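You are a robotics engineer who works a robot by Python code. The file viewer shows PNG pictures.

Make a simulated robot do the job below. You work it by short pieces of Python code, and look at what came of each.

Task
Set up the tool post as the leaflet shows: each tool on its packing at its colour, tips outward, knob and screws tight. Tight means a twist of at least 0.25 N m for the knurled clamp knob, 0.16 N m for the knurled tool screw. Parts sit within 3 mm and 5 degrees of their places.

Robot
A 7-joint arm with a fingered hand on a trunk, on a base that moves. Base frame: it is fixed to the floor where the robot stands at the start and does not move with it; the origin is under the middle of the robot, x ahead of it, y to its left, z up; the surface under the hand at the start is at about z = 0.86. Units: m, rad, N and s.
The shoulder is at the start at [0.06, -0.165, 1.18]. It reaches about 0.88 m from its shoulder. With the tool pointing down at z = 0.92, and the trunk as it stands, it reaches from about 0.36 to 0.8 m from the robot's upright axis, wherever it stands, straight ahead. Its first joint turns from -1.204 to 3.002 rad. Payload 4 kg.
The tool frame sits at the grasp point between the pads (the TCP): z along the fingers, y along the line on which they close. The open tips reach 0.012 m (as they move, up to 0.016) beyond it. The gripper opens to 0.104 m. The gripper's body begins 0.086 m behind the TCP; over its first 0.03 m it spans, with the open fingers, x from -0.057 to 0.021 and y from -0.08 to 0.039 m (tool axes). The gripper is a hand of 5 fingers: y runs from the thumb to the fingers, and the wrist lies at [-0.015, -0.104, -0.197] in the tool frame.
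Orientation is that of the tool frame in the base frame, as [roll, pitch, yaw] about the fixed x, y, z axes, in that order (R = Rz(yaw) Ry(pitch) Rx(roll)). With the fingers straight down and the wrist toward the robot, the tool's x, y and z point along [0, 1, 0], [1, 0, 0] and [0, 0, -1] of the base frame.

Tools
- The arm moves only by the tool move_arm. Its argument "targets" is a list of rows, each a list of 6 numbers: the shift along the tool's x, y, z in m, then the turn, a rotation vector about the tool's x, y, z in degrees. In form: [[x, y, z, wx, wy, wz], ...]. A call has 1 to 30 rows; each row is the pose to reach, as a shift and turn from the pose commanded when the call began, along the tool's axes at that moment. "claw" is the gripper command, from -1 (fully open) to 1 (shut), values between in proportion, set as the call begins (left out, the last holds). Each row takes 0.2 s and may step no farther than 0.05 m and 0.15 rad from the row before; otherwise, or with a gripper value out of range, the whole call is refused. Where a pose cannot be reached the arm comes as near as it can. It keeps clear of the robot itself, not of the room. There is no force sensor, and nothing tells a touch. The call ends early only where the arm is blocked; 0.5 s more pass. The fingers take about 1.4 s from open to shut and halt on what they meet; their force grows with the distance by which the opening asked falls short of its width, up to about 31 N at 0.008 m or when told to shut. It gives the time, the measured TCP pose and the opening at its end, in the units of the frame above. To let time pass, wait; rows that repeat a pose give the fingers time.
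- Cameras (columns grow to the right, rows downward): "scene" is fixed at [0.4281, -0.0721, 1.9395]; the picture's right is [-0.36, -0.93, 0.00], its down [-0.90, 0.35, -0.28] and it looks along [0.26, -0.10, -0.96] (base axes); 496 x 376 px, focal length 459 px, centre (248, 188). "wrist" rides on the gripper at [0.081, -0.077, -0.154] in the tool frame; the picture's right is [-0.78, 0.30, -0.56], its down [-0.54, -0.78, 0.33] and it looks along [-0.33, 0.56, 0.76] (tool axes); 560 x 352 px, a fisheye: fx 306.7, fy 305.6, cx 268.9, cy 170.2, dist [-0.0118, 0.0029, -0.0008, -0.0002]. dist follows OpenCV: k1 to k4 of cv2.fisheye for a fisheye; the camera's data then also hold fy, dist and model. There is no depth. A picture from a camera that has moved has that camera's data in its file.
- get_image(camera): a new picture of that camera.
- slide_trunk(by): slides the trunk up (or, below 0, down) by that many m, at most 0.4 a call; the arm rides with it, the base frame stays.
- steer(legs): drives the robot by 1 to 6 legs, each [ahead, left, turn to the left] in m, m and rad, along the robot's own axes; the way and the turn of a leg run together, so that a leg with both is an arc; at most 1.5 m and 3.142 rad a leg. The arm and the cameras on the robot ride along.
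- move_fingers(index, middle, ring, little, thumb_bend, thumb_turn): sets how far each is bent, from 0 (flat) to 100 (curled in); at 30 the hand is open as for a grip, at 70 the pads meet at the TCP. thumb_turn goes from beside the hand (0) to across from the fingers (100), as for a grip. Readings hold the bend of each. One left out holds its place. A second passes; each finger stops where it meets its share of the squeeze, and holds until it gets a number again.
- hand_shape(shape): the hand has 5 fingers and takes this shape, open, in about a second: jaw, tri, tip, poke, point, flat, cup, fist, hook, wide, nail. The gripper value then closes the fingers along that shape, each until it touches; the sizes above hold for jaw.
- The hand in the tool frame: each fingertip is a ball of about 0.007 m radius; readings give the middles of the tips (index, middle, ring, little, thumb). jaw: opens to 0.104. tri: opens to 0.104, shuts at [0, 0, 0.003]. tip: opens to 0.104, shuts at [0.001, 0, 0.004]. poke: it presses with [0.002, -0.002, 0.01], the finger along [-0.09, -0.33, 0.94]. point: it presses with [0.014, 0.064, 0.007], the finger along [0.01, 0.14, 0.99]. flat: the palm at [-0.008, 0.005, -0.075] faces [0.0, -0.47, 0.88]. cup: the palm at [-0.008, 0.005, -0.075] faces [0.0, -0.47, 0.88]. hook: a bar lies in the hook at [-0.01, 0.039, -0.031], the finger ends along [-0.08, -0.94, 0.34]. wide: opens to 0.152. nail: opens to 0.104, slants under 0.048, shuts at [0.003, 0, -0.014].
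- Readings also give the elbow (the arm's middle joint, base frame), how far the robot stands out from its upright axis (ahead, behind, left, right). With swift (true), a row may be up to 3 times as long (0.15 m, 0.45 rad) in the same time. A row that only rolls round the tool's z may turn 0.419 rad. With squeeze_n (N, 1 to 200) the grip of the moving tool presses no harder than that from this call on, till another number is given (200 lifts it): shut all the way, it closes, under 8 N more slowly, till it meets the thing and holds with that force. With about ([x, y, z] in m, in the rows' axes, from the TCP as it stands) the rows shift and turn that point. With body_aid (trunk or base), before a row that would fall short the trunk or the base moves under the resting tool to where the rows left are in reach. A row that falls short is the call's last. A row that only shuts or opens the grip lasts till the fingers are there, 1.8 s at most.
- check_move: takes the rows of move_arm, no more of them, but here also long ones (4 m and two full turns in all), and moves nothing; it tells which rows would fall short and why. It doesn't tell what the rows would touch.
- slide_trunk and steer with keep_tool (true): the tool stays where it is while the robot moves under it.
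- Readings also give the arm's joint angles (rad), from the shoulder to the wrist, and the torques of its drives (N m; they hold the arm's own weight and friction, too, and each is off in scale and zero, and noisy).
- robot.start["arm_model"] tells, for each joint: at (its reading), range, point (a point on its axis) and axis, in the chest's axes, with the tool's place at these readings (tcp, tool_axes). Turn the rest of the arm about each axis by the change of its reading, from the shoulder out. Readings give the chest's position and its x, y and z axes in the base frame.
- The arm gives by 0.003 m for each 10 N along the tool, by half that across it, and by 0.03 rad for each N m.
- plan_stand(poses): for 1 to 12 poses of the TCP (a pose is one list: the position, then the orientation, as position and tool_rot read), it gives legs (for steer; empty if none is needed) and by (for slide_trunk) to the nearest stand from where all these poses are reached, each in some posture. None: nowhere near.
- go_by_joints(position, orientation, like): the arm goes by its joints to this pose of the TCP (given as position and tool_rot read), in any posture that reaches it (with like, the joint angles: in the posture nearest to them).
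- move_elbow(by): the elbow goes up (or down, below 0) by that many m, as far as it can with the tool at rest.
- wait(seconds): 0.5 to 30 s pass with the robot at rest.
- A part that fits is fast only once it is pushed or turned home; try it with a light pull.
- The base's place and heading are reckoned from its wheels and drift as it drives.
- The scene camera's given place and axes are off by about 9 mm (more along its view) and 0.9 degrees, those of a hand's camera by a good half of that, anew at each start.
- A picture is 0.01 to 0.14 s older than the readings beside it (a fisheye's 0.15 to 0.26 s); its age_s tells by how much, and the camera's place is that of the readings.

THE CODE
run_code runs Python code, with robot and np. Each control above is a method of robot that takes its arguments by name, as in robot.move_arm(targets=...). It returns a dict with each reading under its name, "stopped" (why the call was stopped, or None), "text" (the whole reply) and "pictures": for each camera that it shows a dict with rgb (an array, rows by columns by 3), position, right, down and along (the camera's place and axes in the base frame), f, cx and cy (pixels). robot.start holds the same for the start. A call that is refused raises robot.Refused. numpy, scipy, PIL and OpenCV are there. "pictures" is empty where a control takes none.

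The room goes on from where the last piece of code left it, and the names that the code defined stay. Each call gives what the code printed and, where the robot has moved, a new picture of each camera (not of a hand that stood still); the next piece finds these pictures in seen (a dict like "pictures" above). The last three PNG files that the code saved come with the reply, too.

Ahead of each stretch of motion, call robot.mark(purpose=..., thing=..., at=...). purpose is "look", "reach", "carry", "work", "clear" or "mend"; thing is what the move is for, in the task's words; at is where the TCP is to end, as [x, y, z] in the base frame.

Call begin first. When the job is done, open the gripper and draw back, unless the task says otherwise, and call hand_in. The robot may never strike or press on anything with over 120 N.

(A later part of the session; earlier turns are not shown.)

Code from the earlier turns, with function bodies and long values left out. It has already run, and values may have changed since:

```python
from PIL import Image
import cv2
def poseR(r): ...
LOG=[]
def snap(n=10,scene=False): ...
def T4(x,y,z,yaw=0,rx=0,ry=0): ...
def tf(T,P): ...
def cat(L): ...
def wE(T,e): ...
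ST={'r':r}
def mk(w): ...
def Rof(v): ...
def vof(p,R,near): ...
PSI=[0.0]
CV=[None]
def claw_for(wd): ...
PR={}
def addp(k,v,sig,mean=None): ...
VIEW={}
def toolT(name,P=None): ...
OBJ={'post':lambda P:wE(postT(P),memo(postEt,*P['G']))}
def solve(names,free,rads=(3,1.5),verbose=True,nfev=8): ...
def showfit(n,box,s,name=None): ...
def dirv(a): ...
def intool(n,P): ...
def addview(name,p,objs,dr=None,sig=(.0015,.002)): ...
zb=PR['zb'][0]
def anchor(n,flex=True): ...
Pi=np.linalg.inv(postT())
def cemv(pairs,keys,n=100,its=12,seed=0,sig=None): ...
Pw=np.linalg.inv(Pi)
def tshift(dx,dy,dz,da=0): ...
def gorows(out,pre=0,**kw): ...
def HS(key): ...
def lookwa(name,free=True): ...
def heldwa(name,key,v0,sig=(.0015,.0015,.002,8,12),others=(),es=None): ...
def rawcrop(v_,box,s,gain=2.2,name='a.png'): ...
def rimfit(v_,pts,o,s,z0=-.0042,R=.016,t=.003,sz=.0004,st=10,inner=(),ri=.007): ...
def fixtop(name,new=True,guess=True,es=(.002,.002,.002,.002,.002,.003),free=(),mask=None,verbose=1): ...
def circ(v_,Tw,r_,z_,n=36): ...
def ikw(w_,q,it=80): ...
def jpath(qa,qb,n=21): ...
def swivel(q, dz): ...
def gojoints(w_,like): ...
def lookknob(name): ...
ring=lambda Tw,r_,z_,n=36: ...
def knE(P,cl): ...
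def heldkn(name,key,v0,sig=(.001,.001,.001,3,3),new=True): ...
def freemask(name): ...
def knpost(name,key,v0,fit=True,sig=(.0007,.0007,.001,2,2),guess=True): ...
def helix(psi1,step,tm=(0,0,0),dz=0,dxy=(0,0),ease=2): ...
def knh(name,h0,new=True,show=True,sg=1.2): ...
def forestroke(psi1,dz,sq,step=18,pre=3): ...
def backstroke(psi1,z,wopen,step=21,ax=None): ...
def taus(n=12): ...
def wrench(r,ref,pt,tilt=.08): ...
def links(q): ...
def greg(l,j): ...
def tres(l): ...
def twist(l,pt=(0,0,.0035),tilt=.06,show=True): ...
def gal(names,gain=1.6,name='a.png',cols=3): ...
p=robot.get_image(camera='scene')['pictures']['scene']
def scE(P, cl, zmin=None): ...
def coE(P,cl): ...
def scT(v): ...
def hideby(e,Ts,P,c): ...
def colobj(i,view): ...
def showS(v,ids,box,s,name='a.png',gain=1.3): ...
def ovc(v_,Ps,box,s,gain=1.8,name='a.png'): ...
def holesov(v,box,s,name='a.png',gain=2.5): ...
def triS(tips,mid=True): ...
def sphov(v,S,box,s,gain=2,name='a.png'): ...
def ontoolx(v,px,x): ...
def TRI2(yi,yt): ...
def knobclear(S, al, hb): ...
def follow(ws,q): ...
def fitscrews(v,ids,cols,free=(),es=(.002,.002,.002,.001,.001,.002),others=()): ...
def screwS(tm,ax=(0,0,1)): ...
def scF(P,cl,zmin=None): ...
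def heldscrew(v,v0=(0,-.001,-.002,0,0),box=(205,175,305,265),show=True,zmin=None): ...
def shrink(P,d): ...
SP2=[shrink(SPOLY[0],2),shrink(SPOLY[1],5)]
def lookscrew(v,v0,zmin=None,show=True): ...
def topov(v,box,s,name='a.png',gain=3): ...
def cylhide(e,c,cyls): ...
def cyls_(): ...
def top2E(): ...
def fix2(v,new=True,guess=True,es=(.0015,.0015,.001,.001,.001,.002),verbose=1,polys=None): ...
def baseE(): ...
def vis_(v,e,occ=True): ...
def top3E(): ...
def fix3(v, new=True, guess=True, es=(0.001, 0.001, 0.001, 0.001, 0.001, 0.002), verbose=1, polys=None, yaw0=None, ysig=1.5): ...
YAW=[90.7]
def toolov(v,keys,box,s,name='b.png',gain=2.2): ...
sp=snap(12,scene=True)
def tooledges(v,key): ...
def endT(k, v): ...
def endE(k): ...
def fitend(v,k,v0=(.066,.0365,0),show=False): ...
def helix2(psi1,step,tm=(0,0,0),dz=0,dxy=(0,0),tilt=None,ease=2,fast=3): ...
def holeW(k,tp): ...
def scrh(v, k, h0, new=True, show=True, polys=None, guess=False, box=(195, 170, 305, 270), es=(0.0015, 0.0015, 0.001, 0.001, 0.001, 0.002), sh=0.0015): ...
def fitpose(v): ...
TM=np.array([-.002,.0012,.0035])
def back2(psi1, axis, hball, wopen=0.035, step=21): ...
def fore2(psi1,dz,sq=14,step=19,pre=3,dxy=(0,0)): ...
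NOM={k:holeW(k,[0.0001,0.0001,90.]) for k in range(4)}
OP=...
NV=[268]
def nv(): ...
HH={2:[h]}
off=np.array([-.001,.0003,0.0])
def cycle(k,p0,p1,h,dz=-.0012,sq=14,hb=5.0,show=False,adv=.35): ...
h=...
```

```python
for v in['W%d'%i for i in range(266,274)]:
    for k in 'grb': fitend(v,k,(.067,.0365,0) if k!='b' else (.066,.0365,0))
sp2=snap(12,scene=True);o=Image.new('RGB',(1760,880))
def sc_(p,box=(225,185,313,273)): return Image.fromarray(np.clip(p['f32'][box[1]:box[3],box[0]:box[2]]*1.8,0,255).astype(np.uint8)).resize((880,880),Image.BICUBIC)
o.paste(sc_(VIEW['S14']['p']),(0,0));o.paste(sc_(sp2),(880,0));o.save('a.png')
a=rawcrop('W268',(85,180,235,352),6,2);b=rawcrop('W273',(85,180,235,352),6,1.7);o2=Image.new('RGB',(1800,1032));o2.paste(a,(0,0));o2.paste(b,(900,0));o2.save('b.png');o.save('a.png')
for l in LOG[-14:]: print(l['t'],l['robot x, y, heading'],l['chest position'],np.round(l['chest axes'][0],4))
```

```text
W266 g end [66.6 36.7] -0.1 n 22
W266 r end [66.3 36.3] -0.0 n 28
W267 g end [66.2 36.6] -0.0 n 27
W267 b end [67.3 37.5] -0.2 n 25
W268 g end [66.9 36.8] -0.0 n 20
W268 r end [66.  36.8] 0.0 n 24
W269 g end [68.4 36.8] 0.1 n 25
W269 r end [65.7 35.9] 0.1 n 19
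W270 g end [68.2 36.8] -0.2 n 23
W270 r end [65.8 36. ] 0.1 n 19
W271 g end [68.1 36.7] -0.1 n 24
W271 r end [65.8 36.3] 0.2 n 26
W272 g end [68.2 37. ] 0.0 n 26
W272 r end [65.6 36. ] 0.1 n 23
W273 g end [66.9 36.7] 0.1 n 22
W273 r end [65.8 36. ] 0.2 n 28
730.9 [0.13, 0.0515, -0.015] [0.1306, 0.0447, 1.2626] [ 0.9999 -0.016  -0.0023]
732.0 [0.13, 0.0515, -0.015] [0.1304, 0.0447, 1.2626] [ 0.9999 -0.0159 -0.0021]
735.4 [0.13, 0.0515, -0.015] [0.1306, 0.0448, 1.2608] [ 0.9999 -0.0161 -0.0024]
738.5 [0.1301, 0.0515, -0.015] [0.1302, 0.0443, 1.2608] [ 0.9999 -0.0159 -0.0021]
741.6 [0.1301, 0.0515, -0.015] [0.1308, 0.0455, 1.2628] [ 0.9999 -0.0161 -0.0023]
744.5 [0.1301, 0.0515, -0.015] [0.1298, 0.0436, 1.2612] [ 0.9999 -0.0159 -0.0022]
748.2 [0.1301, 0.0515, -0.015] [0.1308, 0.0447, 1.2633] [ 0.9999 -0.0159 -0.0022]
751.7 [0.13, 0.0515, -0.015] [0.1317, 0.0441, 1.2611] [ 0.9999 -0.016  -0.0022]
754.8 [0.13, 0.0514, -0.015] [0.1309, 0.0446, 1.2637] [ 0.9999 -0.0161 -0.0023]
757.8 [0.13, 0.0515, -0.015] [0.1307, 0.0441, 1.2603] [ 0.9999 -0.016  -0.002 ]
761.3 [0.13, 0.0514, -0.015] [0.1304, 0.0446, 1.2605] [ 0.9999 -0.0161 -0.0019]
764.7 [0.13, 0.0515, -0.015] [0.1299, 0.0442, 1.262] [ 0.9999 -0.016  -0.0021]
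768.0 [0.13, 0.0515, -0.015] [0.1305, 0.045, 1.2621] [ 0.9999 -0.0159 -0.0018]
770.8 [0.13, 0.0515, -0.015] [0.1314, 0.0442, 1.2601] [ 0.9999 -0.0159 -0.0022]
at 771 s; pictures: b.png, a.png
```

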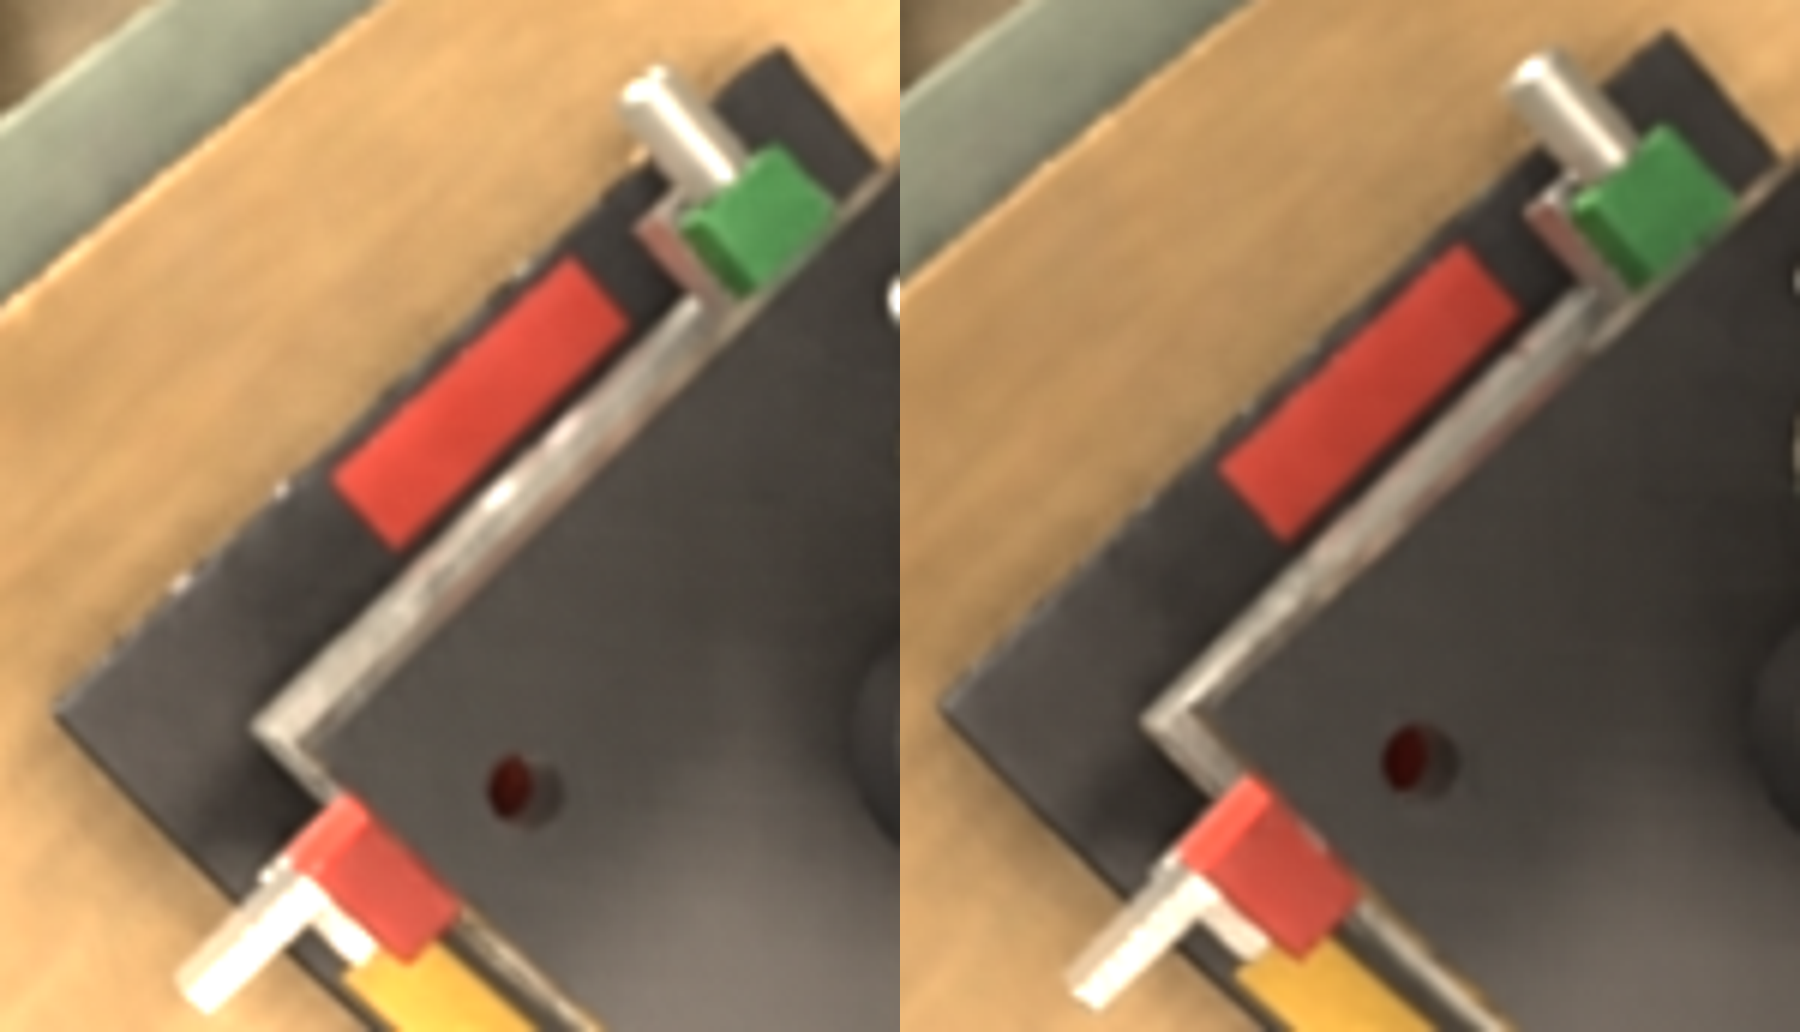

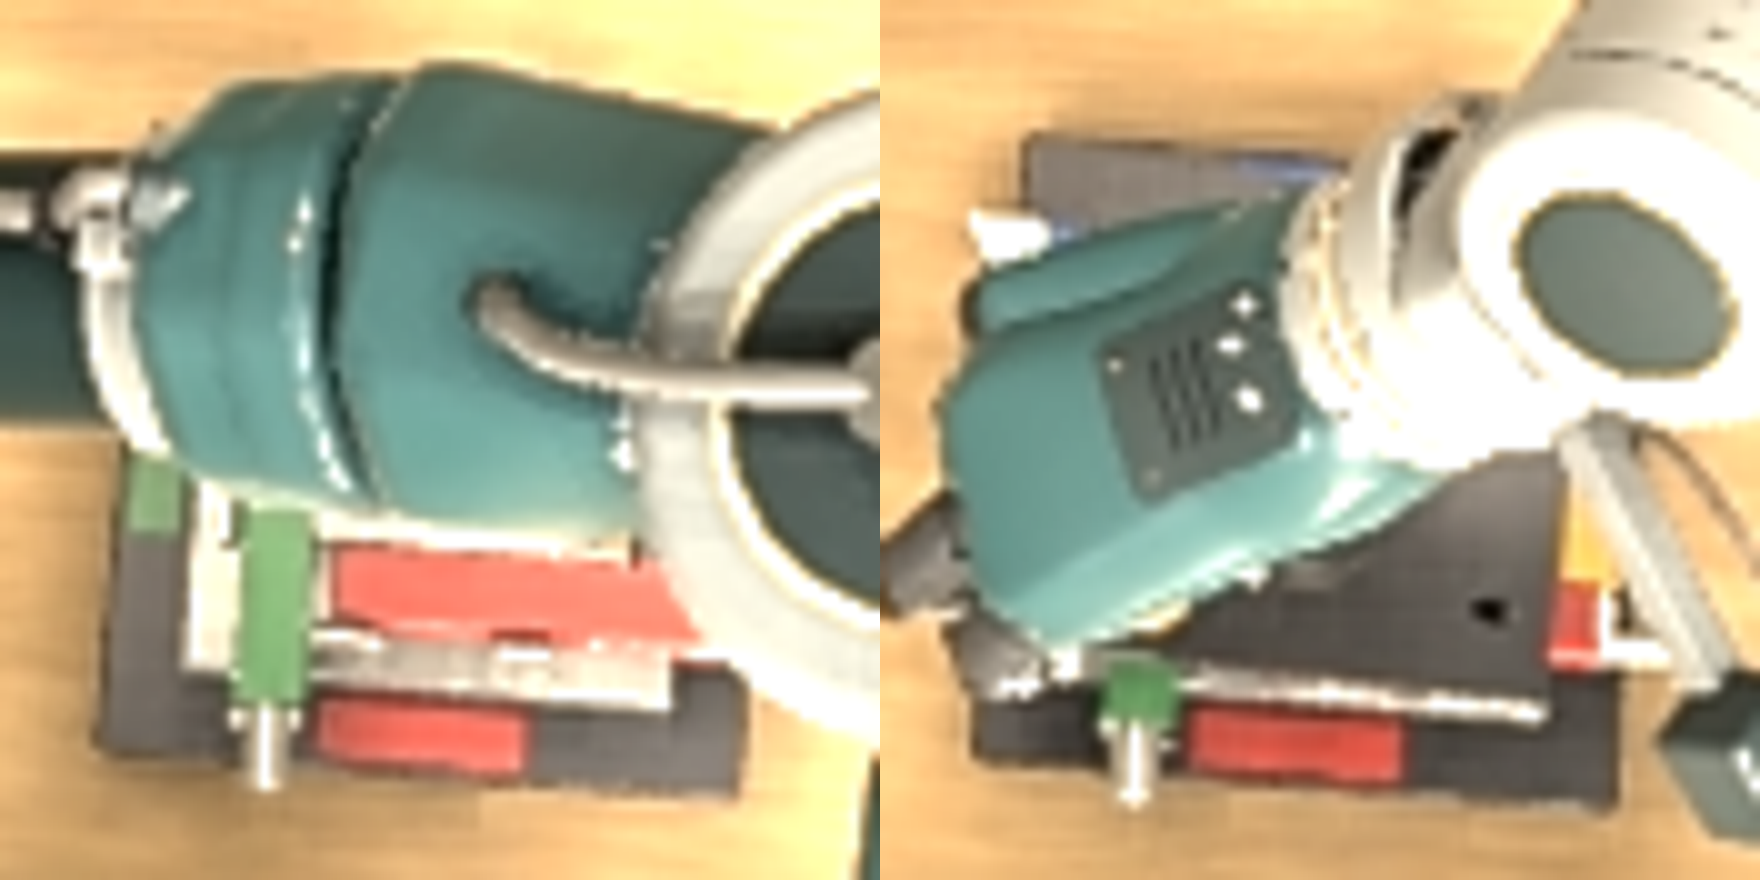

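```python
def redpatch(p):
    a=p['f32'] if 'f32' in p else p['rgb'].astype(float);sub=a[254:268,252:283];red=np.clip((sub[...,0]-sub[...,1]*1.3)-15,0,40)
    w=np.clip(sub[...,0]-sub[...,1]-15,0,None)*(sub[...,2]>sub[...,1]*.72);yy,xx=np.mgrid[254:268,252:283];w=np.minimum(w,np.percentile(w[w>0],60))
    # front edge: where the dark base meets the wood, in columns 281..294
    ed=[]
    for x in range(282,295):
        c=a[258:270,x].mean(1);lo=c[:4].mean();hi=c[-3:].mean();ed.append(269.5-np.clip((c[3:]-c.min())/(hi-c.min()),0,1)[np.argmin(c[3:]):].sum())
    e2=[]
    for y in range(257,262):
        c=a[y,293:305].mean(1);hi=c[-3:].mean();e2.append(304.5-np.clip((c-c.min())/(hi-c.min()),0,1)[np.argmin(c):].sum())
    return np.round([(w*xx).sum()/w.sum(),(w*yy).sum()/w.sum(),np.mean(ed),np.mean(e2)],2)
for k in VIEW:
    if k.startswith('S'):
        try: print(k,redpatch(VIEW[k]['p']),VIEW[k]['p'].get('read',{}).get('t'))
        except Exception as e: print(k,e)
print('sp',redpatch(sp),'sp2',redpatch(sp2),'t718',redpatch(p) if False else '')
```

```text
S0 [266.4  257.88 263.87 298.96] None
S2 [261.73 257.36 263.17 299.56] None
code496:10: RuntimeWarning: divide by zero encountered in divide
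  c=a[y,293:305].mean(1);hi=c[-3:].mean();e2.append(304.5-np.clip((c-c.min())/(hi-c.min()),0,1)[np.argmin(c):].sum())
code496:10: RuntimeWarning: invalid value encountered in divide
  c=a[y,293:305].mean(1);hi=c[-3:].mean();e2.append(304.5-np.clip((c-c.min())/(hi-c.min()),0,1)[np.argmin(c):].sum())
S3 [266.19 257.84 265.11    nan] None
S4 [266.49 257.92 263.66 298.89] None
S6 [266.06 257.84 263.51 295.17] None
S7 [266.53 257.93 263.75 298.93] None
S8 [266.47 257.83 263.61 299.21] None
S9 [266.72 258.06 263.85 299.12] None
S10 [266.03 257.91 263.28 299.49] None
S11 [258.24 258.3  265.74 296.66] None
S12 [272.26 259.23 264.03 299.19] None
S13 [265.11 257.5  265.02 299.01] None
S14 [267.32 258.2  264.06 299.34] None
sp [266.37 259.26 264.2  298.89] sp2 [266.47 259.27 264.48 301.24] t718
at 771 s; pictures: none, as the robot has not moved
```

```python
def basefit(nm,p=None,show=False):
    if p is not None: addview(nm,p,[])
    V=VIEW[nm];key='bs'+nm;addp(key,[0,0,0],[.003,.003,2]);e2=OBJ['post2'](PR);e3=baseE();e=cat([tuple(x[e2[0][:,2]<zb+.013] for x in e2),e3]);Pl=tf(Pi,e[0]);K=np.where((Pl[:,0]<-.05)|((np.abs(Pl[:,1])>.072)&(Pl[:,0]<-.045)),e[3],3)
    OBJ[key+'@']=lambda P:wE(Pw@T4(P[key][0],P[key][1],0,P[key][2])@Pi,e)[:3]+(K,)
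    sv=V['objs'],V['M'],V['pts'];V.update(objs=[key+'@'],M={},pts=[]);cemv([(nm,key+'@')],[key],n=50,its=8,sig=[.001,.001,.5]);solve([nm],[key],(1.2,1.0),verbose=0);print(nm,'base shift u,v mm',(PR[key][:2]*1000).round(1),'yaw',PR[key][2].round(2),'n',len(V['M'][key+'@'][0]))
    if show: showfit(nm,(225,225,313,273),18,show)
    V['objs'],V['M'],V['pts']=sv
for k in('S0','S4','S7','S9','S10','S12','S14'): basefit(k,show='a.png' if k=='S7' else False)
basefit('Sa',sp);basefit('Sb',sp2,'b.png')
```

```text
S0 base shift u,v mm [-0.5 -0.3] yaw -0.22 n 54
S4 base shift u,v mm [-0.4 -0.8] yaw -0.09 n 54
S7 base shift u,v mm [-0.3 -1. ] yaw -0.48 n 47
S9 base shift u,v mm [-0.6 -0.3] yaw -0.02 n 54
S10 base shift u,v mm [-0.4  0.4] yaw 0.48 n 53
S12 base shift u,v mm [-1.3 -0.4] yaw -0.01 n 38
S14 base shift u,v mm [-1.2 -1. ] yaw -0.29 n 54
Sa base shift u,v mm [-3.1  0.5] yaw 0.23 n 53
Sb base shift u,v mm [-3.1  0.2] yaw 0.1 n 49
at 771 s; pictures: a.png, b.png
```

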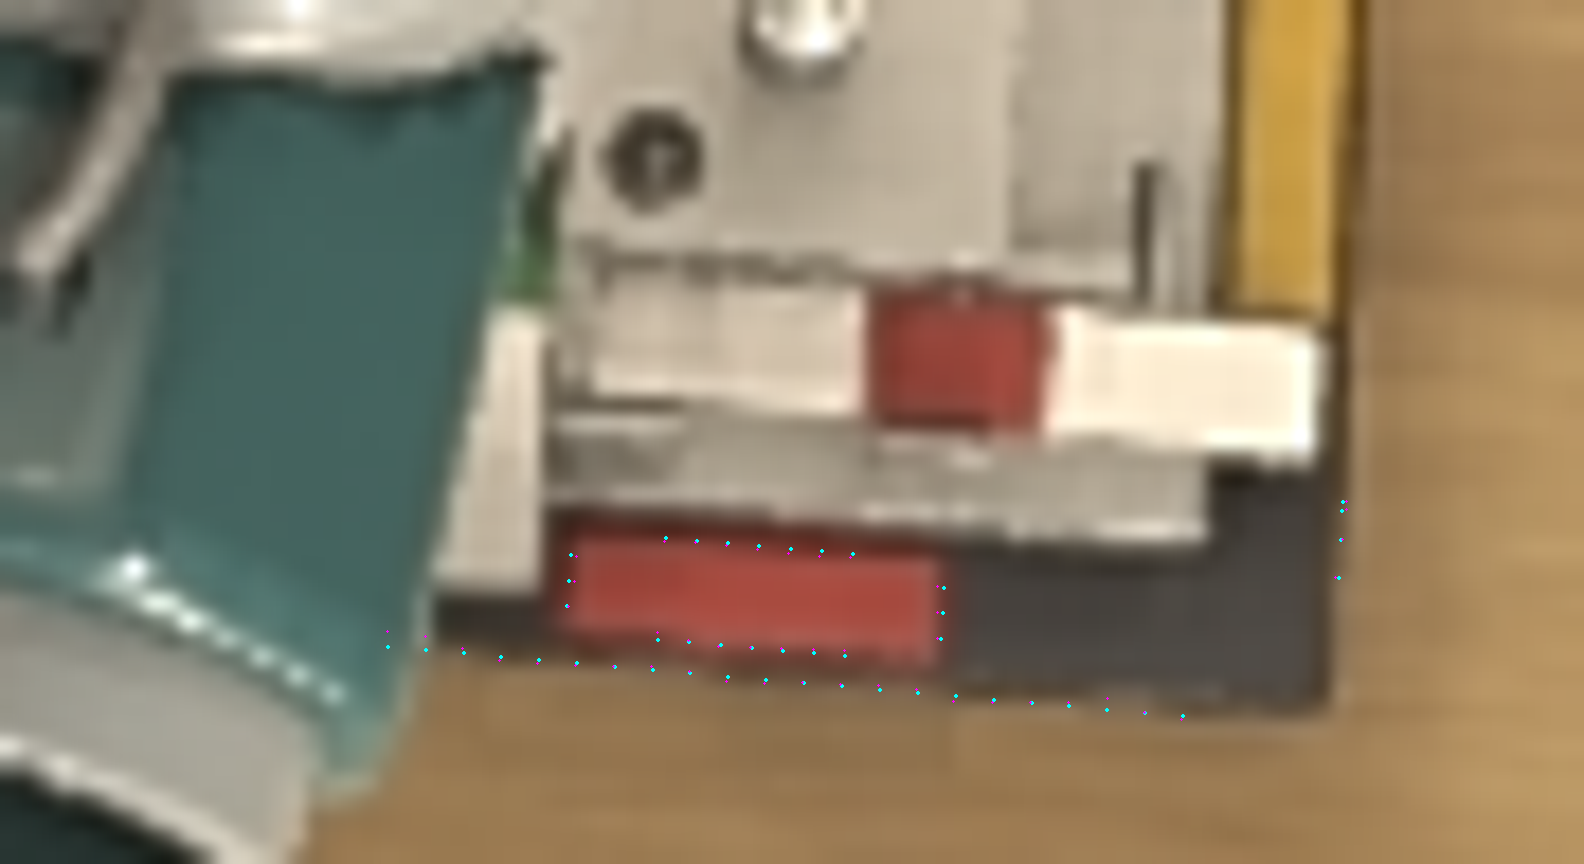

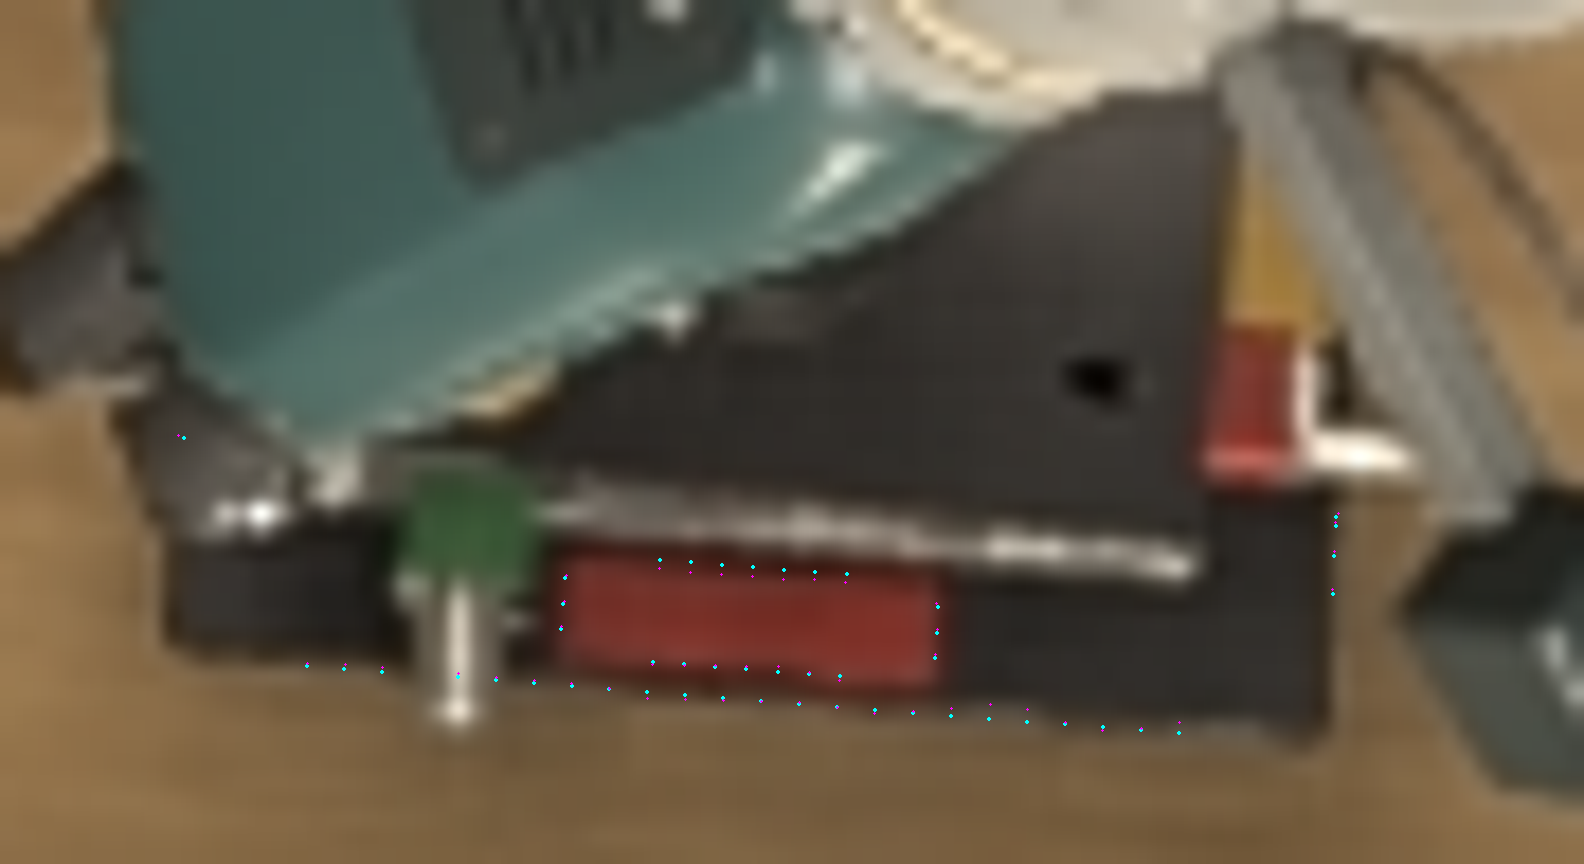

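```python
def shift(pa,pb,box):
    A=(pa.get('f32',pa['rgb'])).astype(np.float32).mean(2);B=(pb.get('f32',pb['rgb'])).astype(np.float32).mean(2);a=A[box[1]:box[3],box[0]:box[2]];b=B[box[1]:box[3],box[0]:box[2]]
    M=np.eye(2,3,dtype=np.float32)
    try: cc,M=cv2.findTransformECC(a,b,M,cv2.MOTION_TRANSLATION,(3,100,1e-6),None,3);return M[:,2].round(2).tolist(),round(cc,2)
    except Exception as e: return None
for nm in('S0','S10','S14'):
    print(nm,{k:shift(VIEW[nm]['p'],sp2,b) for k,b in dict(boardTL=(105,118,140,140),boardBL=(85,255,120,280),boardTR=(420,138,445,160),leaflet=(260,20,420,110),cloth=(85,45,175,100),floor=(60,300,200,370)).items()})
```

```text
S0 {'boardTL': ([-0.6600000262260437, 0.5299999713897705], 0.78), 'boardBL': ([-0.8199999928474426, 1.5399999618530273], 0.71), 'boardTR': ([0.5099999904632568, 0.6600000262260437], 0.61), 'leaflet': ([0.009999999776482582, 0.009999999776482582], 1.0), 'cloth': ([-0.019999999552965164, -0.11999999731779099], 1.0), 'floor': ([-0.2800000011920929, 0.03999999910593033], 0.92)}
S10 {'boardTL': None, 'boardBL': ([-0.3799999952316284, 1.2899999618530273], 0.77), 'boardTR': ([-0.5099999904632568, 0.0], 0.99), 'leaflet': ([-0.0, 0.029999999329447746], 1.0), 'cloth': ([0.019999999552965164, -0.029999999329447746], 1.0), 'floor': ([0.05000000074505806, -0.009999999776482582], 1.0)}
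S14 {'boardTL': None, 'boardBL': ([-0.5600000023841858, 1.059999942779541], 0.75), 'boardTR': ([-0.3199999928474426, 0.18000000715255737], 0.85), 'leaflet': ([-0.009999999776482582, 0.029999999329447746], 1.0), 'cloth': ([-0.019999999552965164, 0.029999999329447746], 1.0), 'floor': ([0.009999999776482582, 0.0], 1.0)}
at 771 s; pictures: none, as the robot has not moved
```

```python
import io,contextlib
def cycle(k,p0,p1,h,dz=-.0008,sq=14,hb=5.0,show=False,adv=.28,pre=2,lim=.13):
    global off
    robot.mark(purpose='work',thing='knurled tool screw',at=[float(x) for x in CV[0][:3]])
    out=helix2(p1,19,TM,dz=dz,fast=1)
    with contextlib.redirect_stdout(io.StringIO()) as f: r=gorows(out,pre=pre,claw=1,squeeze_n=sq,swift=True)
    if 'short' in f.getvalue() or r['stopped']: print(f.getvalue());raise Exception('stopped')
    w=twist(r,pt=TM,show=False);tp=(np.array(r['fingertips'])[[0,1,4]]*1000).round(1).tolist();yaw=vof(np.array(r['position']),poseR(r),PSI[0])[3]-p1
    print('t',r['t'],'twist %.2f'%w[5],'F',w[:3].round(1),'yaw err %.1f'%yaw,'tips',tp,'q',r['joint angles'])
    if w[5]>lim or tp[2][0]<-3.5: print('SEATED?');return None
    with contextlib.redirect_stdout(io.StringIO()) as f: r=back2(p0,NOM[k][:2]-off[:2],h-adv-hb-off[2]*1000)
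    if 'short' in f.getvalue() or r['stopped']: print(f.getvalue());raise Exception('stopped')
    v=nv();h2=scrh(v,k,h-adv,polys=OP,show=show,guess=True);HH[k].append(round(float(h2),1));d=(fitpose(v)-CV[0])[:3];off=.65*off+.35*d;print('     fit-cmd',(d*1000).round(1));return .5*h2+.5*(h-adv)
off=np.array([.0005,.0005,-.0008])
for i in range(4):
    h_=cycle(2,86,-21,h,show=(i==3))
    if h_ is None: break
    h=h_
print(np.round(HH[2],1))
```

```text
t 773.9 twist 0.10 F [-3.6  0.6  0.6] yaw err -0.4 tips [[9.4, 12.5, 4.7], [-8.3, 16.9, 3.3], [0.5, -16.1, 3.5]] q [0.963, 0.977, -1.25, 2.293, 0.541, -1.646, 1.557]
W274 head top h 99.4 plate [0.3 0.3] 89.11 off hole [ 0.1 -0.5] cem 51.1 n 86 e [ 4.1  0.1 -1.5] head in tool [-2.1  1.7 -0.8]
     fit-cmd [1.6 0.  0.2]
t 779.9 twist 0.11 F [-3.8  0.7  1.4] yaw err -0.2 tips [[9.1, 13.8, 3.4], [-8.1, 18.1, 4.4], [0.9, -15.0, 3.7]] q [0.89, 0.962, -1.157, 2.297, 0.527, -1.676, 1.511]
W275 head top h 98.4 plate [0.2 0.8] 89.46 off hole [ 0.  -0.4] cem 52.7 n 79 e [ 2.9 -1.1 -0. ] head in tool [-2.5  1.4 -1.1]
     fit-cmd [ 1.2  0.6 -0.6]
t 785.6 twist 0.04 F [-1.8 -1.8 -1.7] yaw err -0.1 tips [[8.3, 12.7, 3.6], [-9.4, 17.4, 2.8], [0.4, -16.5, 1.6]] q [0.899, 0.969, -1.176, 2.302, 0.522, -1.667, 1.52]
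W276 head top h 98.0 plate [-0.1  0.7] 90.38 off hole [-0.1 -0.2] cem 52.2 n 81 e [ 3.4 -0.4 -2.4] head in tool [-1.8  0.6 -0.5]
     fit-cmd [0.9 1.3 0. ]
t 791.5 twist 0.02 F [-1.6 -0.1  1.5] yaw err -0.4 tips [[9.1, 13.7, 3.6], [-8.5, 15.7, 3.8], [0.2, -16.8, 2.4]] q [0.888, 0.967, -1.169, 2.3, 0.513, -1.669, 1.52]
W277 head top h 97.7 plate [-0.3  0.3] 91.29 off hole [-0.1 -0.3] cem 56.0 n 84 e [ 3.1 -1.  -0.2] head in tool [-1.2  0.3 -1.4]
     fit-cmd [ 0.3  1.  -0.5]
[100.4 100.6 100.   99.8  99.9  99.5  99.4  98.4  98.   97.7]
at 795 s; pictures: scene, wrist, a.png
```

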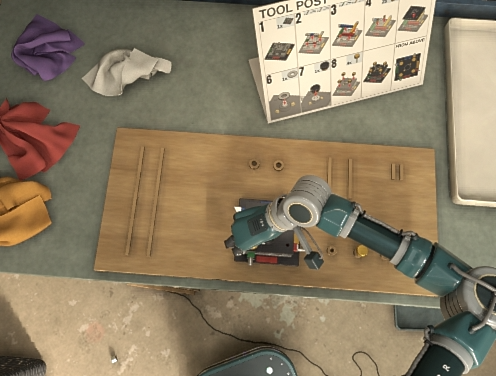

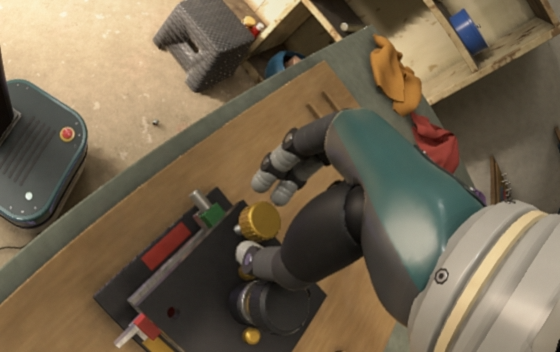

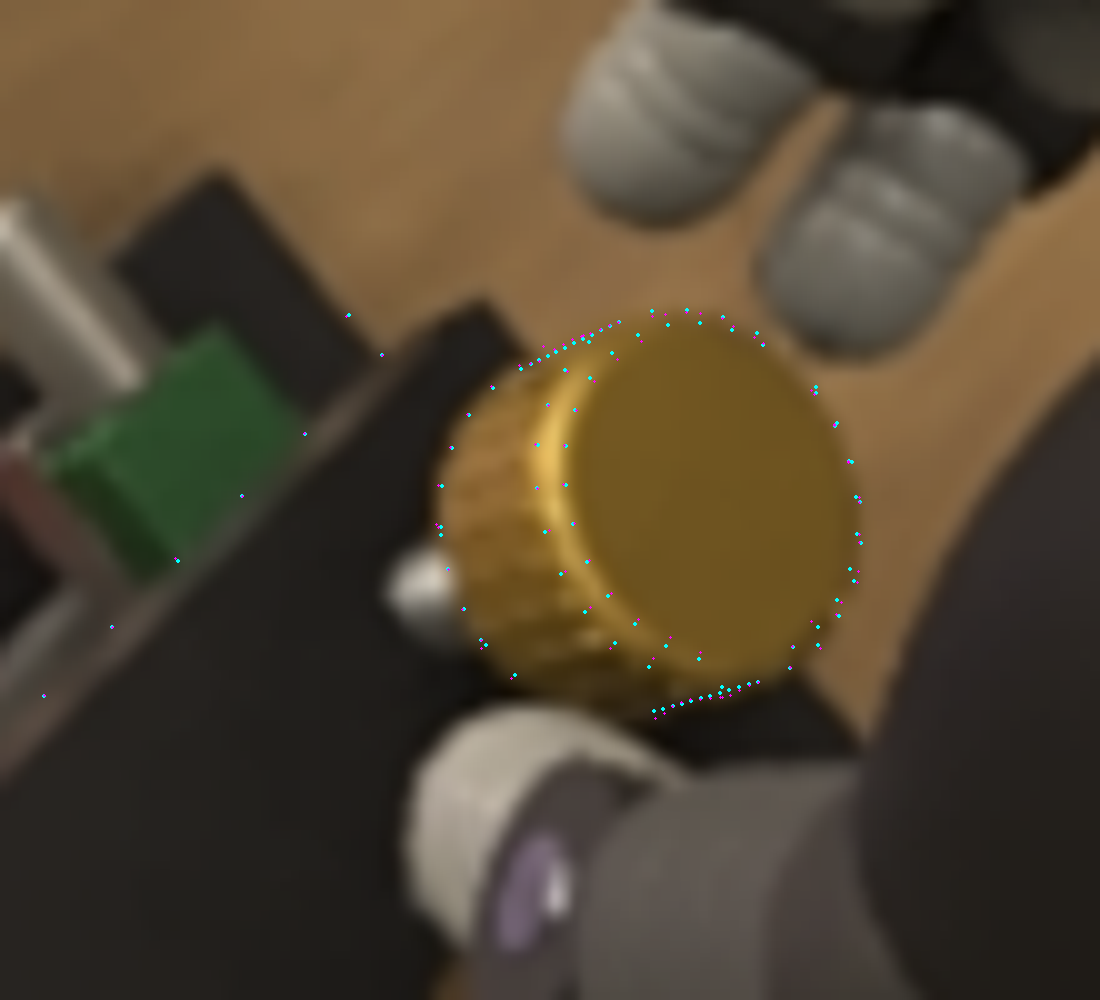

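```python
for i in range(5):
    h_=cycle(2,86,-21,h,show=(i==4),adv=.36,lim=.14)
    if h_ is None: break
    h=h_
print(np.round(HH[2],1))
```

```text
t 797.6 twist 0.23 F [-12.1  -2.7  -1.4] yaw err 0.0 tips [[6.5, 5.6, 1.3], [-8.2, 15.1, 4.3], [6.8, -6.5, 0.3]] q [0.89, 0.97, -1.162, 2.306, 0.52, -1.658, 1.52]
SEATED?
[100.4 100.6 100.   99.8  99.9  99.5  99.4  98.4  98.   97.7]
at 798 s; pictures: scene, wrist
```

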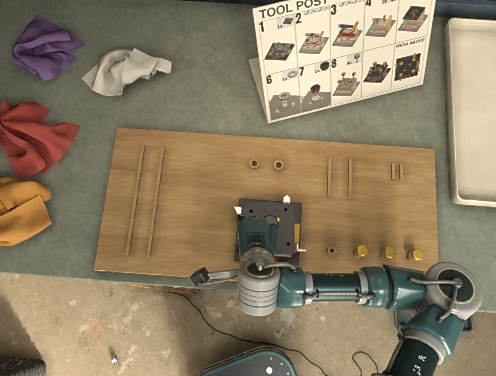

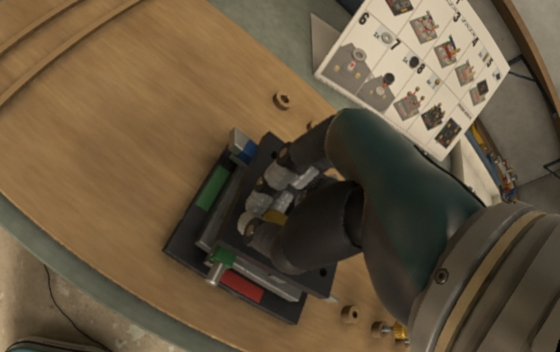

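```python
v=nv();tp=fix3(v,guess=True,es=(.002,.002,.001,.001,.001,.002));print('fit-cmd',((fitpose(v)-CV[0])[:3]*1000).round(1));H=holeW(2,PR[tp]);print('axis in tool',intool(v,np.r_[H[:2],zb+.0975])*1000)
Tw=T4(H[0],H[1],zb,0);ovc(v,[(ring(Tw,.0126,.0965),'red'),(ring(Tw,.0126,.084),'cyan')],(195,160,335,290),8,2.8)
twist(ST['r'],pt=intool(v,np.r_[H[:2],zb+.092]));print(ST['r']['text'])
```

```text
tpW278 [ 0.0002 -0.0004 92.694 ] +- [0.0002 0.0002 0.2134]
e_W278 [ 0.0035 -0.0011 -0.0003  0.0009 -0.0029 -0.0055] +- [0.0002 0.0002 0.0003 0.0017 0.0018 0.0014]
{'W278': (121, 0.18)} cost 27.9 18.5
fit-cmd [2.6 5.8 1.1]
axis in tool [-9.7149 -0.3844 -0.5227]
t 797.6 F tool [-12.   -2.7  -1.5] tilt M [ 0.   -0.05] twist cw 0.243 +- 0.060 res [ 0.9 -4.5  0.3 -1.7 -0.  -3.6 -0.3] tips [[6.5, 5.6, 1.3], [-8.2, 15.1, 4.3], [6.8, -6.5, 0.3]]
t: 797.6
position: [0.5825, -0.1196, 0.9672]
tool_rot: [3.13, -0.015, 1.205]
width: 0.0134
shape: tri
bend: [71.0, 64.0, 100.0, 100.0, 66.0, 99.0]
fingertips: [[0.0065, 0.0056, 0.0013], [-0.0082, 0.0151, 0.0043], [-0.0244, -0.0054, -0.0651], [-0.0369, -0.0046, -0.0718], [0.0068, -0.0065, 0.0003]]
joint angles: [0.89, 0.97, -1.162, 2.306, 0.52, -1.658, 1.52]
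joint torques: [12.11, 6.66, 5.05, 3.26, -0.32, -3.5, -0.43]
elbow: [0.3463, -0.3884, 1.136]
joints allow a turn about the tool's z of: [1.396, -4.363]
trunk travel left (down, up): [-0.757, 0.153]
robot x, y, heading: [0.1255, 0.0478, -0.018]
stands out: [0.509, 0.24, 0.24, 0.507]
chest position: [0.131, 0.0473, 1.2596]
chest axes: [[0.9999, -0.0155, -0.0031], [0.0155, 0.9999, 0.0007], [0.0031, -0.0007, 1.0]]
at 798 s; pictures: a.png
```

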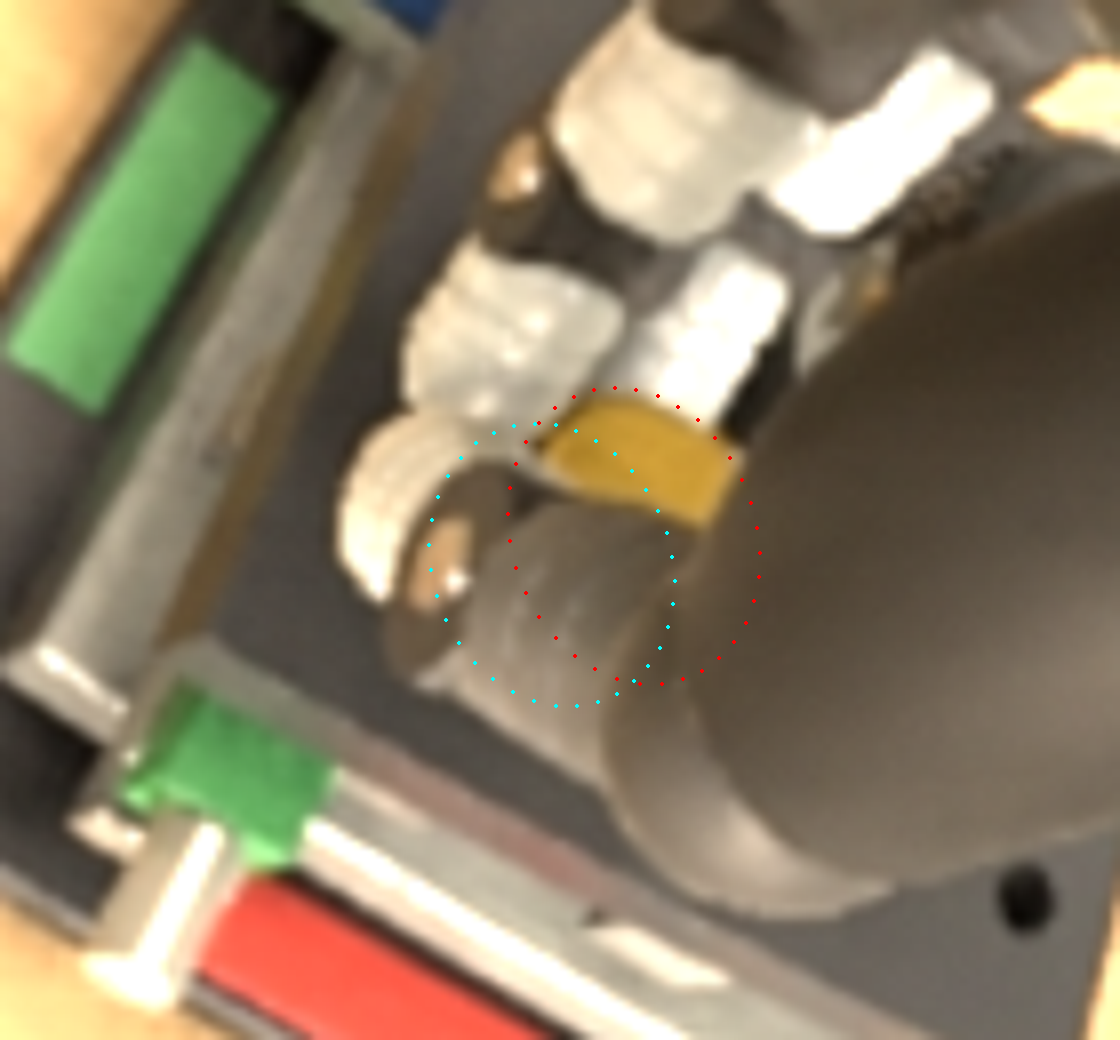

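```python
robot.mark(purpose='work',thing='knurled tool screw',at=[float(x) for x in CV[0][:3]])
r=back2(50,NOM[2][:2]-off[:2],97.3-5.8-off[2]*1000,wopen=.038,step=16)
YAW[0]=91.5;v=nv();h=scrh(v,2,97.3,polys=OP,guess=False,es=(.002,.002,.001,.001,.001,.002));print('fit-cmd',((fitpose(v)-CV[0])[:3]*1000).round(1));twist(r);print(r['robot x, y, heading'])
fitend(v,'g',(.0675,.0365,0));fitend(v,'r')
```

```text
t 800.8 pose [0.5787, -0.1258, 0.9649, 49.8025, -0.2058, -0.4584] w 0.0382 stopped None | err mm [-3.   1.2  0. ] [-0.2  -0.21 -0.46]
   q [0.976, 1.234, -1.216, 2.107, 1.316, -0.84, -0.044] tau [12.16, 3.03, 6.58, 4.48, -0.02, 1.13, -0.1] tips [0.0091, 0.0264, 0.0045] [0.0002, -0.0265, 0.0028] chest z 1.2634
W279 head top h 97.9 plate [0.2 0. ] 93.21 off hole [-0.3 -0.1] cem 54.3 n 79 e [ 3.1 -1.8 -0.5] head in tool [-0.5 -0.5 -2.6]
fit-cmd [-0.2 -0.4 -0.1]
t 800.8 F tool [0.1 0.9 0.8] tilt M [-0.   -0.02] twist cw 0.016 +- 0.053 res [ 0.   0.2 -0.3  1.3 -0.7  0.   0.1] tips [[9.1, 26.4, 4.5], [-8.4, 26.0, 3.9], [0.2, -26.5, 2.8]]
[0.1253, 0.0477, -0.018]
W279 g end [66.5 36.8] -0.1 n 24
at 801 s; pictures: scene, wrist, a.png
```

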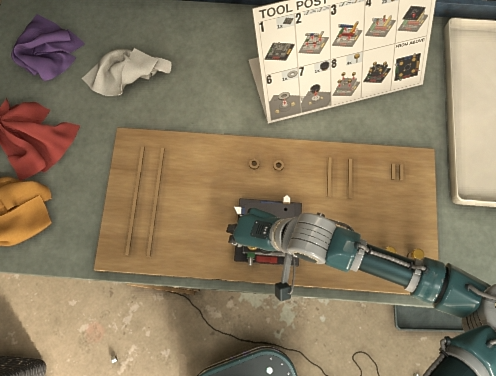

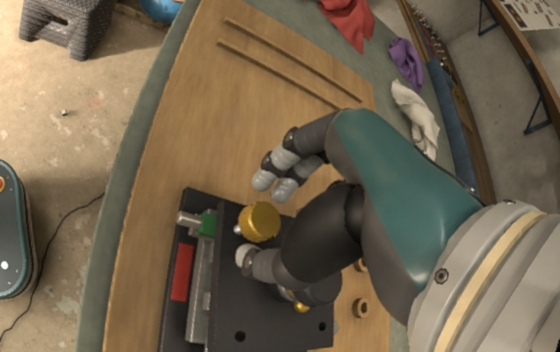

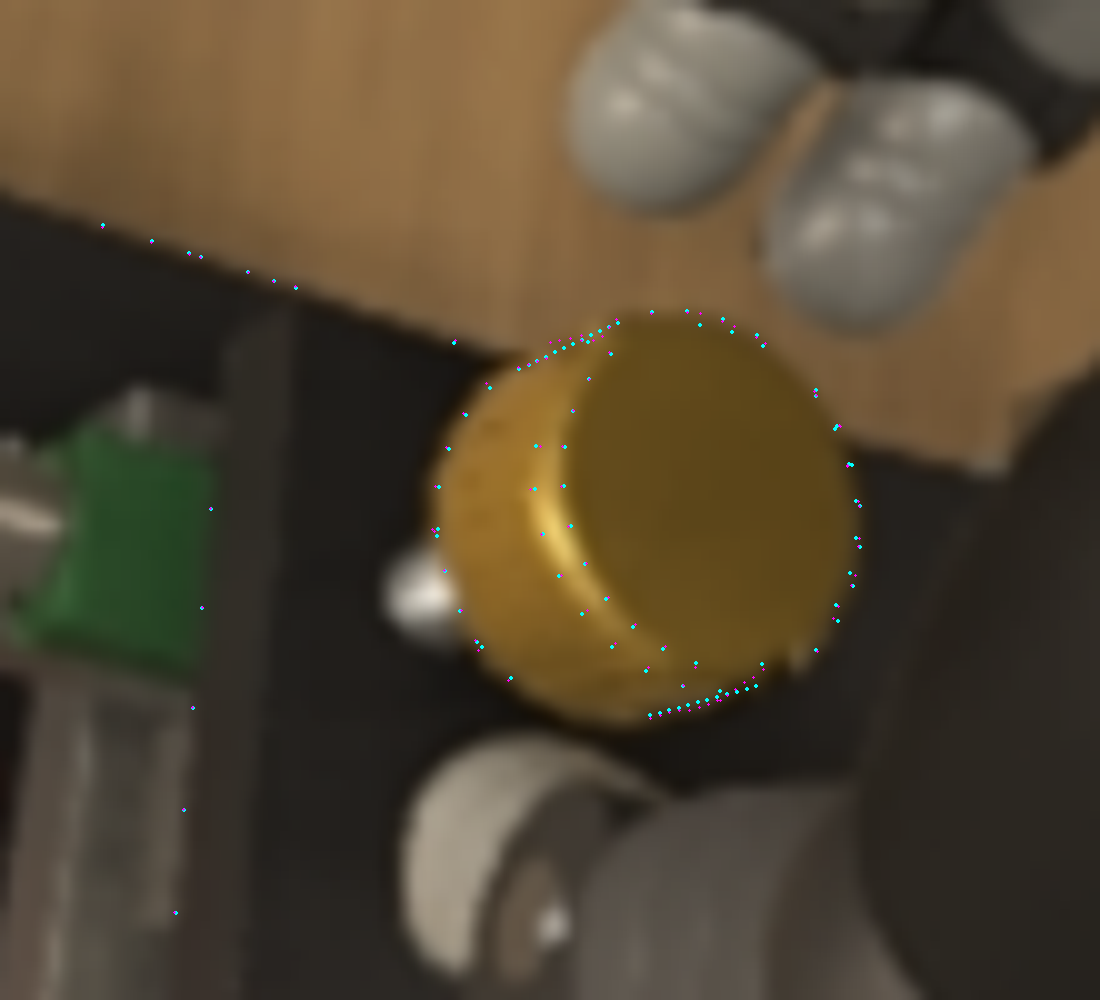

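```python
anchor(v,flex=False);off=np.zeros(3)
b=CV[0].copy();out=np.array([b]*2+[mk(tshift(-2.0*u,2.0*u,0)) for u in(.35,.7,1,1)])
r=gorows(out,claw=1,squeeze_n=22);twist(r,pt=TM)
v=nv();h=scrh(v,2,97.7,polys=SP2,guess=True);print('fit-cmd',((fitpose(v)-CV[0])[:3]*1000).round(1))
```

```text
t 803.3 pose [0.5818, -0.1252, 0.9642, 49.9171, -0.2058, -0.4584] w 0.0152 stopped None | err mm [-2.6  1.9 -0.6] [-0.07  0.07 -0.1 ]
   q [0.977, 1.227, -1.216, 2.1, 1.319, -0.841, -0.047] tau [14.46, 3.32, 7.83, 2.83, -0.28, 1.51, -0.17] tips [0.009, 0.0118, 0.0036] [0.0, -0.0184, 0.0019] chest z 1.2633
t 803.3 F tool [-2.2  1.7 -0.9] tilt M [-0.    0.02] twist cw -0.010 +- 0.053 res [ 1.1  0.1 -0.3 -1.2  0.6  0.1 -0.1] tips [[9.0, 11.8, 3.6], [-8.6, 14.2, 3.5], [0.0, -18.4, 1.9]]
W280 head top h 97.6 plate [0.5 0.4] 91.24 off hole [-0.1  0.2] cem 36.9 n 57 e [ 2.3 -2.   0.7] head in tool [-1.2  0.5 -3.2]
fit-cmd [-1.5  0.7 -0.9]
at 803 s; pictures: scene, wrist, a.png
```

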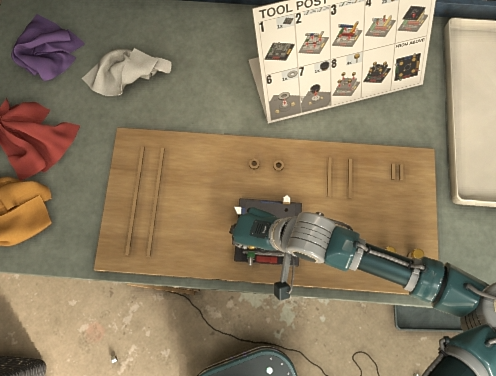

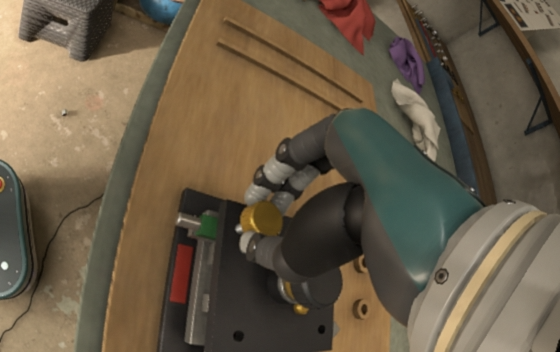

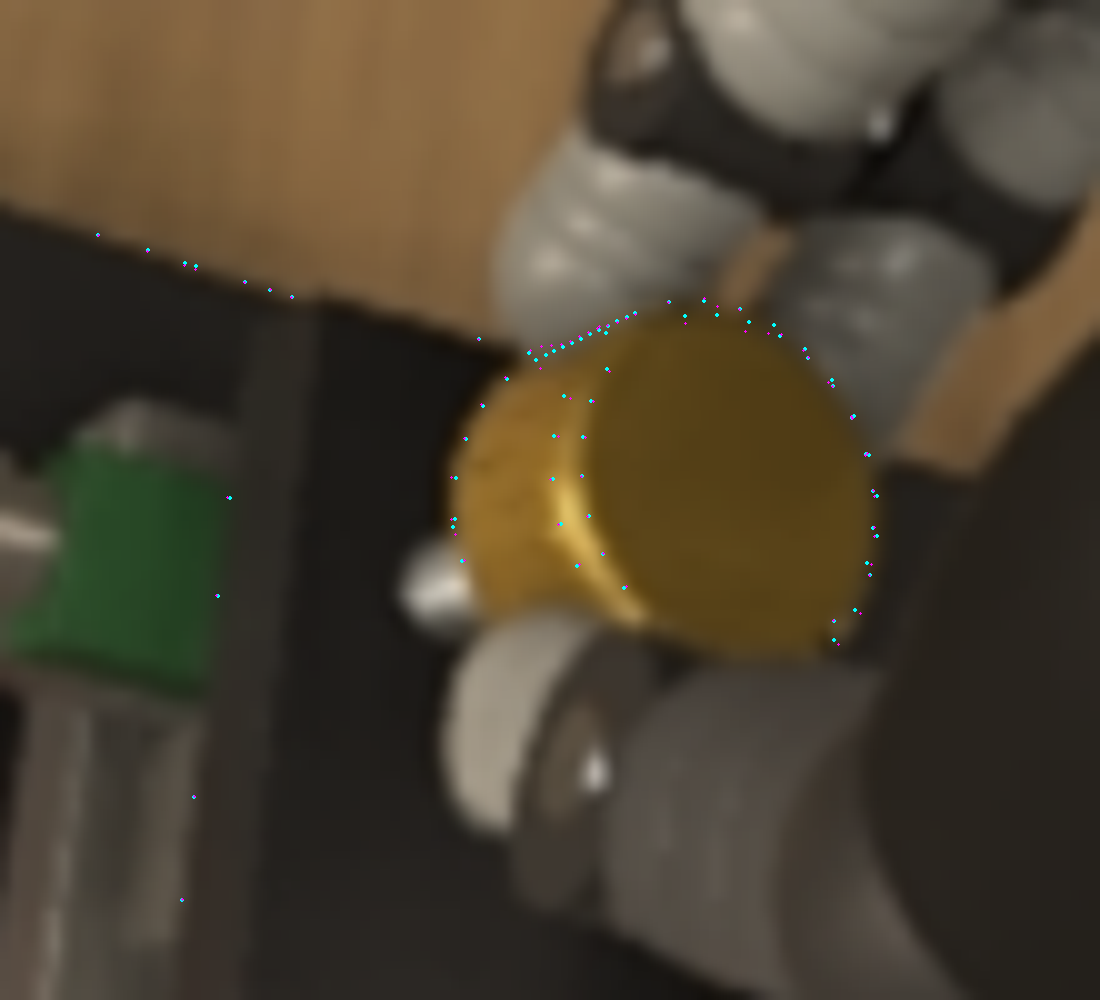

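```python
PV=np.array([-.001,.007,.0035])
def tighten(da,pv=PV,dxy=(0,0),pre=0,**kw):
    out=helix2(CV[0][3]-da,5,pv,dxy=dxy,ease=1,fast=1);out=np.r_[out,out[-1:]];r=gorows(out,pre=pre,**kw);return twist(r,pt=(-.003,.0005,.0035))
w=tighten(15,dxy=.0008*dirv(24)[:2])
v=nv();h=scrh(v,2,97.6,polys=SP2,guess=True);print('fit-cmd',((fitpose(v)-CV[0])[:3]*1000).round(1),(fitpose(v)-CV[0])[3:].round(2))
```

```text
t 805.5 pose [0.5808, -0.1231, 0.9646, 35.2486, -0.034, -0.0] w 0.0142 stopped None | err mm [-3.3  2.1 -0.2] [0.26 0.24 0.36]
   q [0.942, 1.22, -1.197, 2.183, 1.042, -0.899, 0.386] tau [13.71, 3.13, 7.34, 5.91, 0.06, 1.1, 0.04] tips [0.0085, 0.0098, 0.0027] [0.0005, -0.0173, 0.0035] chest z 1.2634
t 805.5 F tool [ 1.5 -1.6 -3.8] tilt M [ 0.   -0.03] twist cw 0.120 +- 0.053 res [ 1.  -0.7 -0.5  1.5 -0.9 -0.6  0.2] tips [[8.5, 9.8, 2.7], [-8.5, 15.1, 3.7], [0.5, -17.3, 3.5]]
W281 head top h 97.4 plate [0.7 0.1] 88.89 off hole [-0.   0.2] cem 32.7 n 46 e [ 2.7 -0.4 -0.3] head in tool [-3.4  1.  -2.7]
fit-cmd [-0.7  1.2 -0.7] [0.55 0.24 0.34]
at 806 s; pictures: scene, wrist, a.png
```

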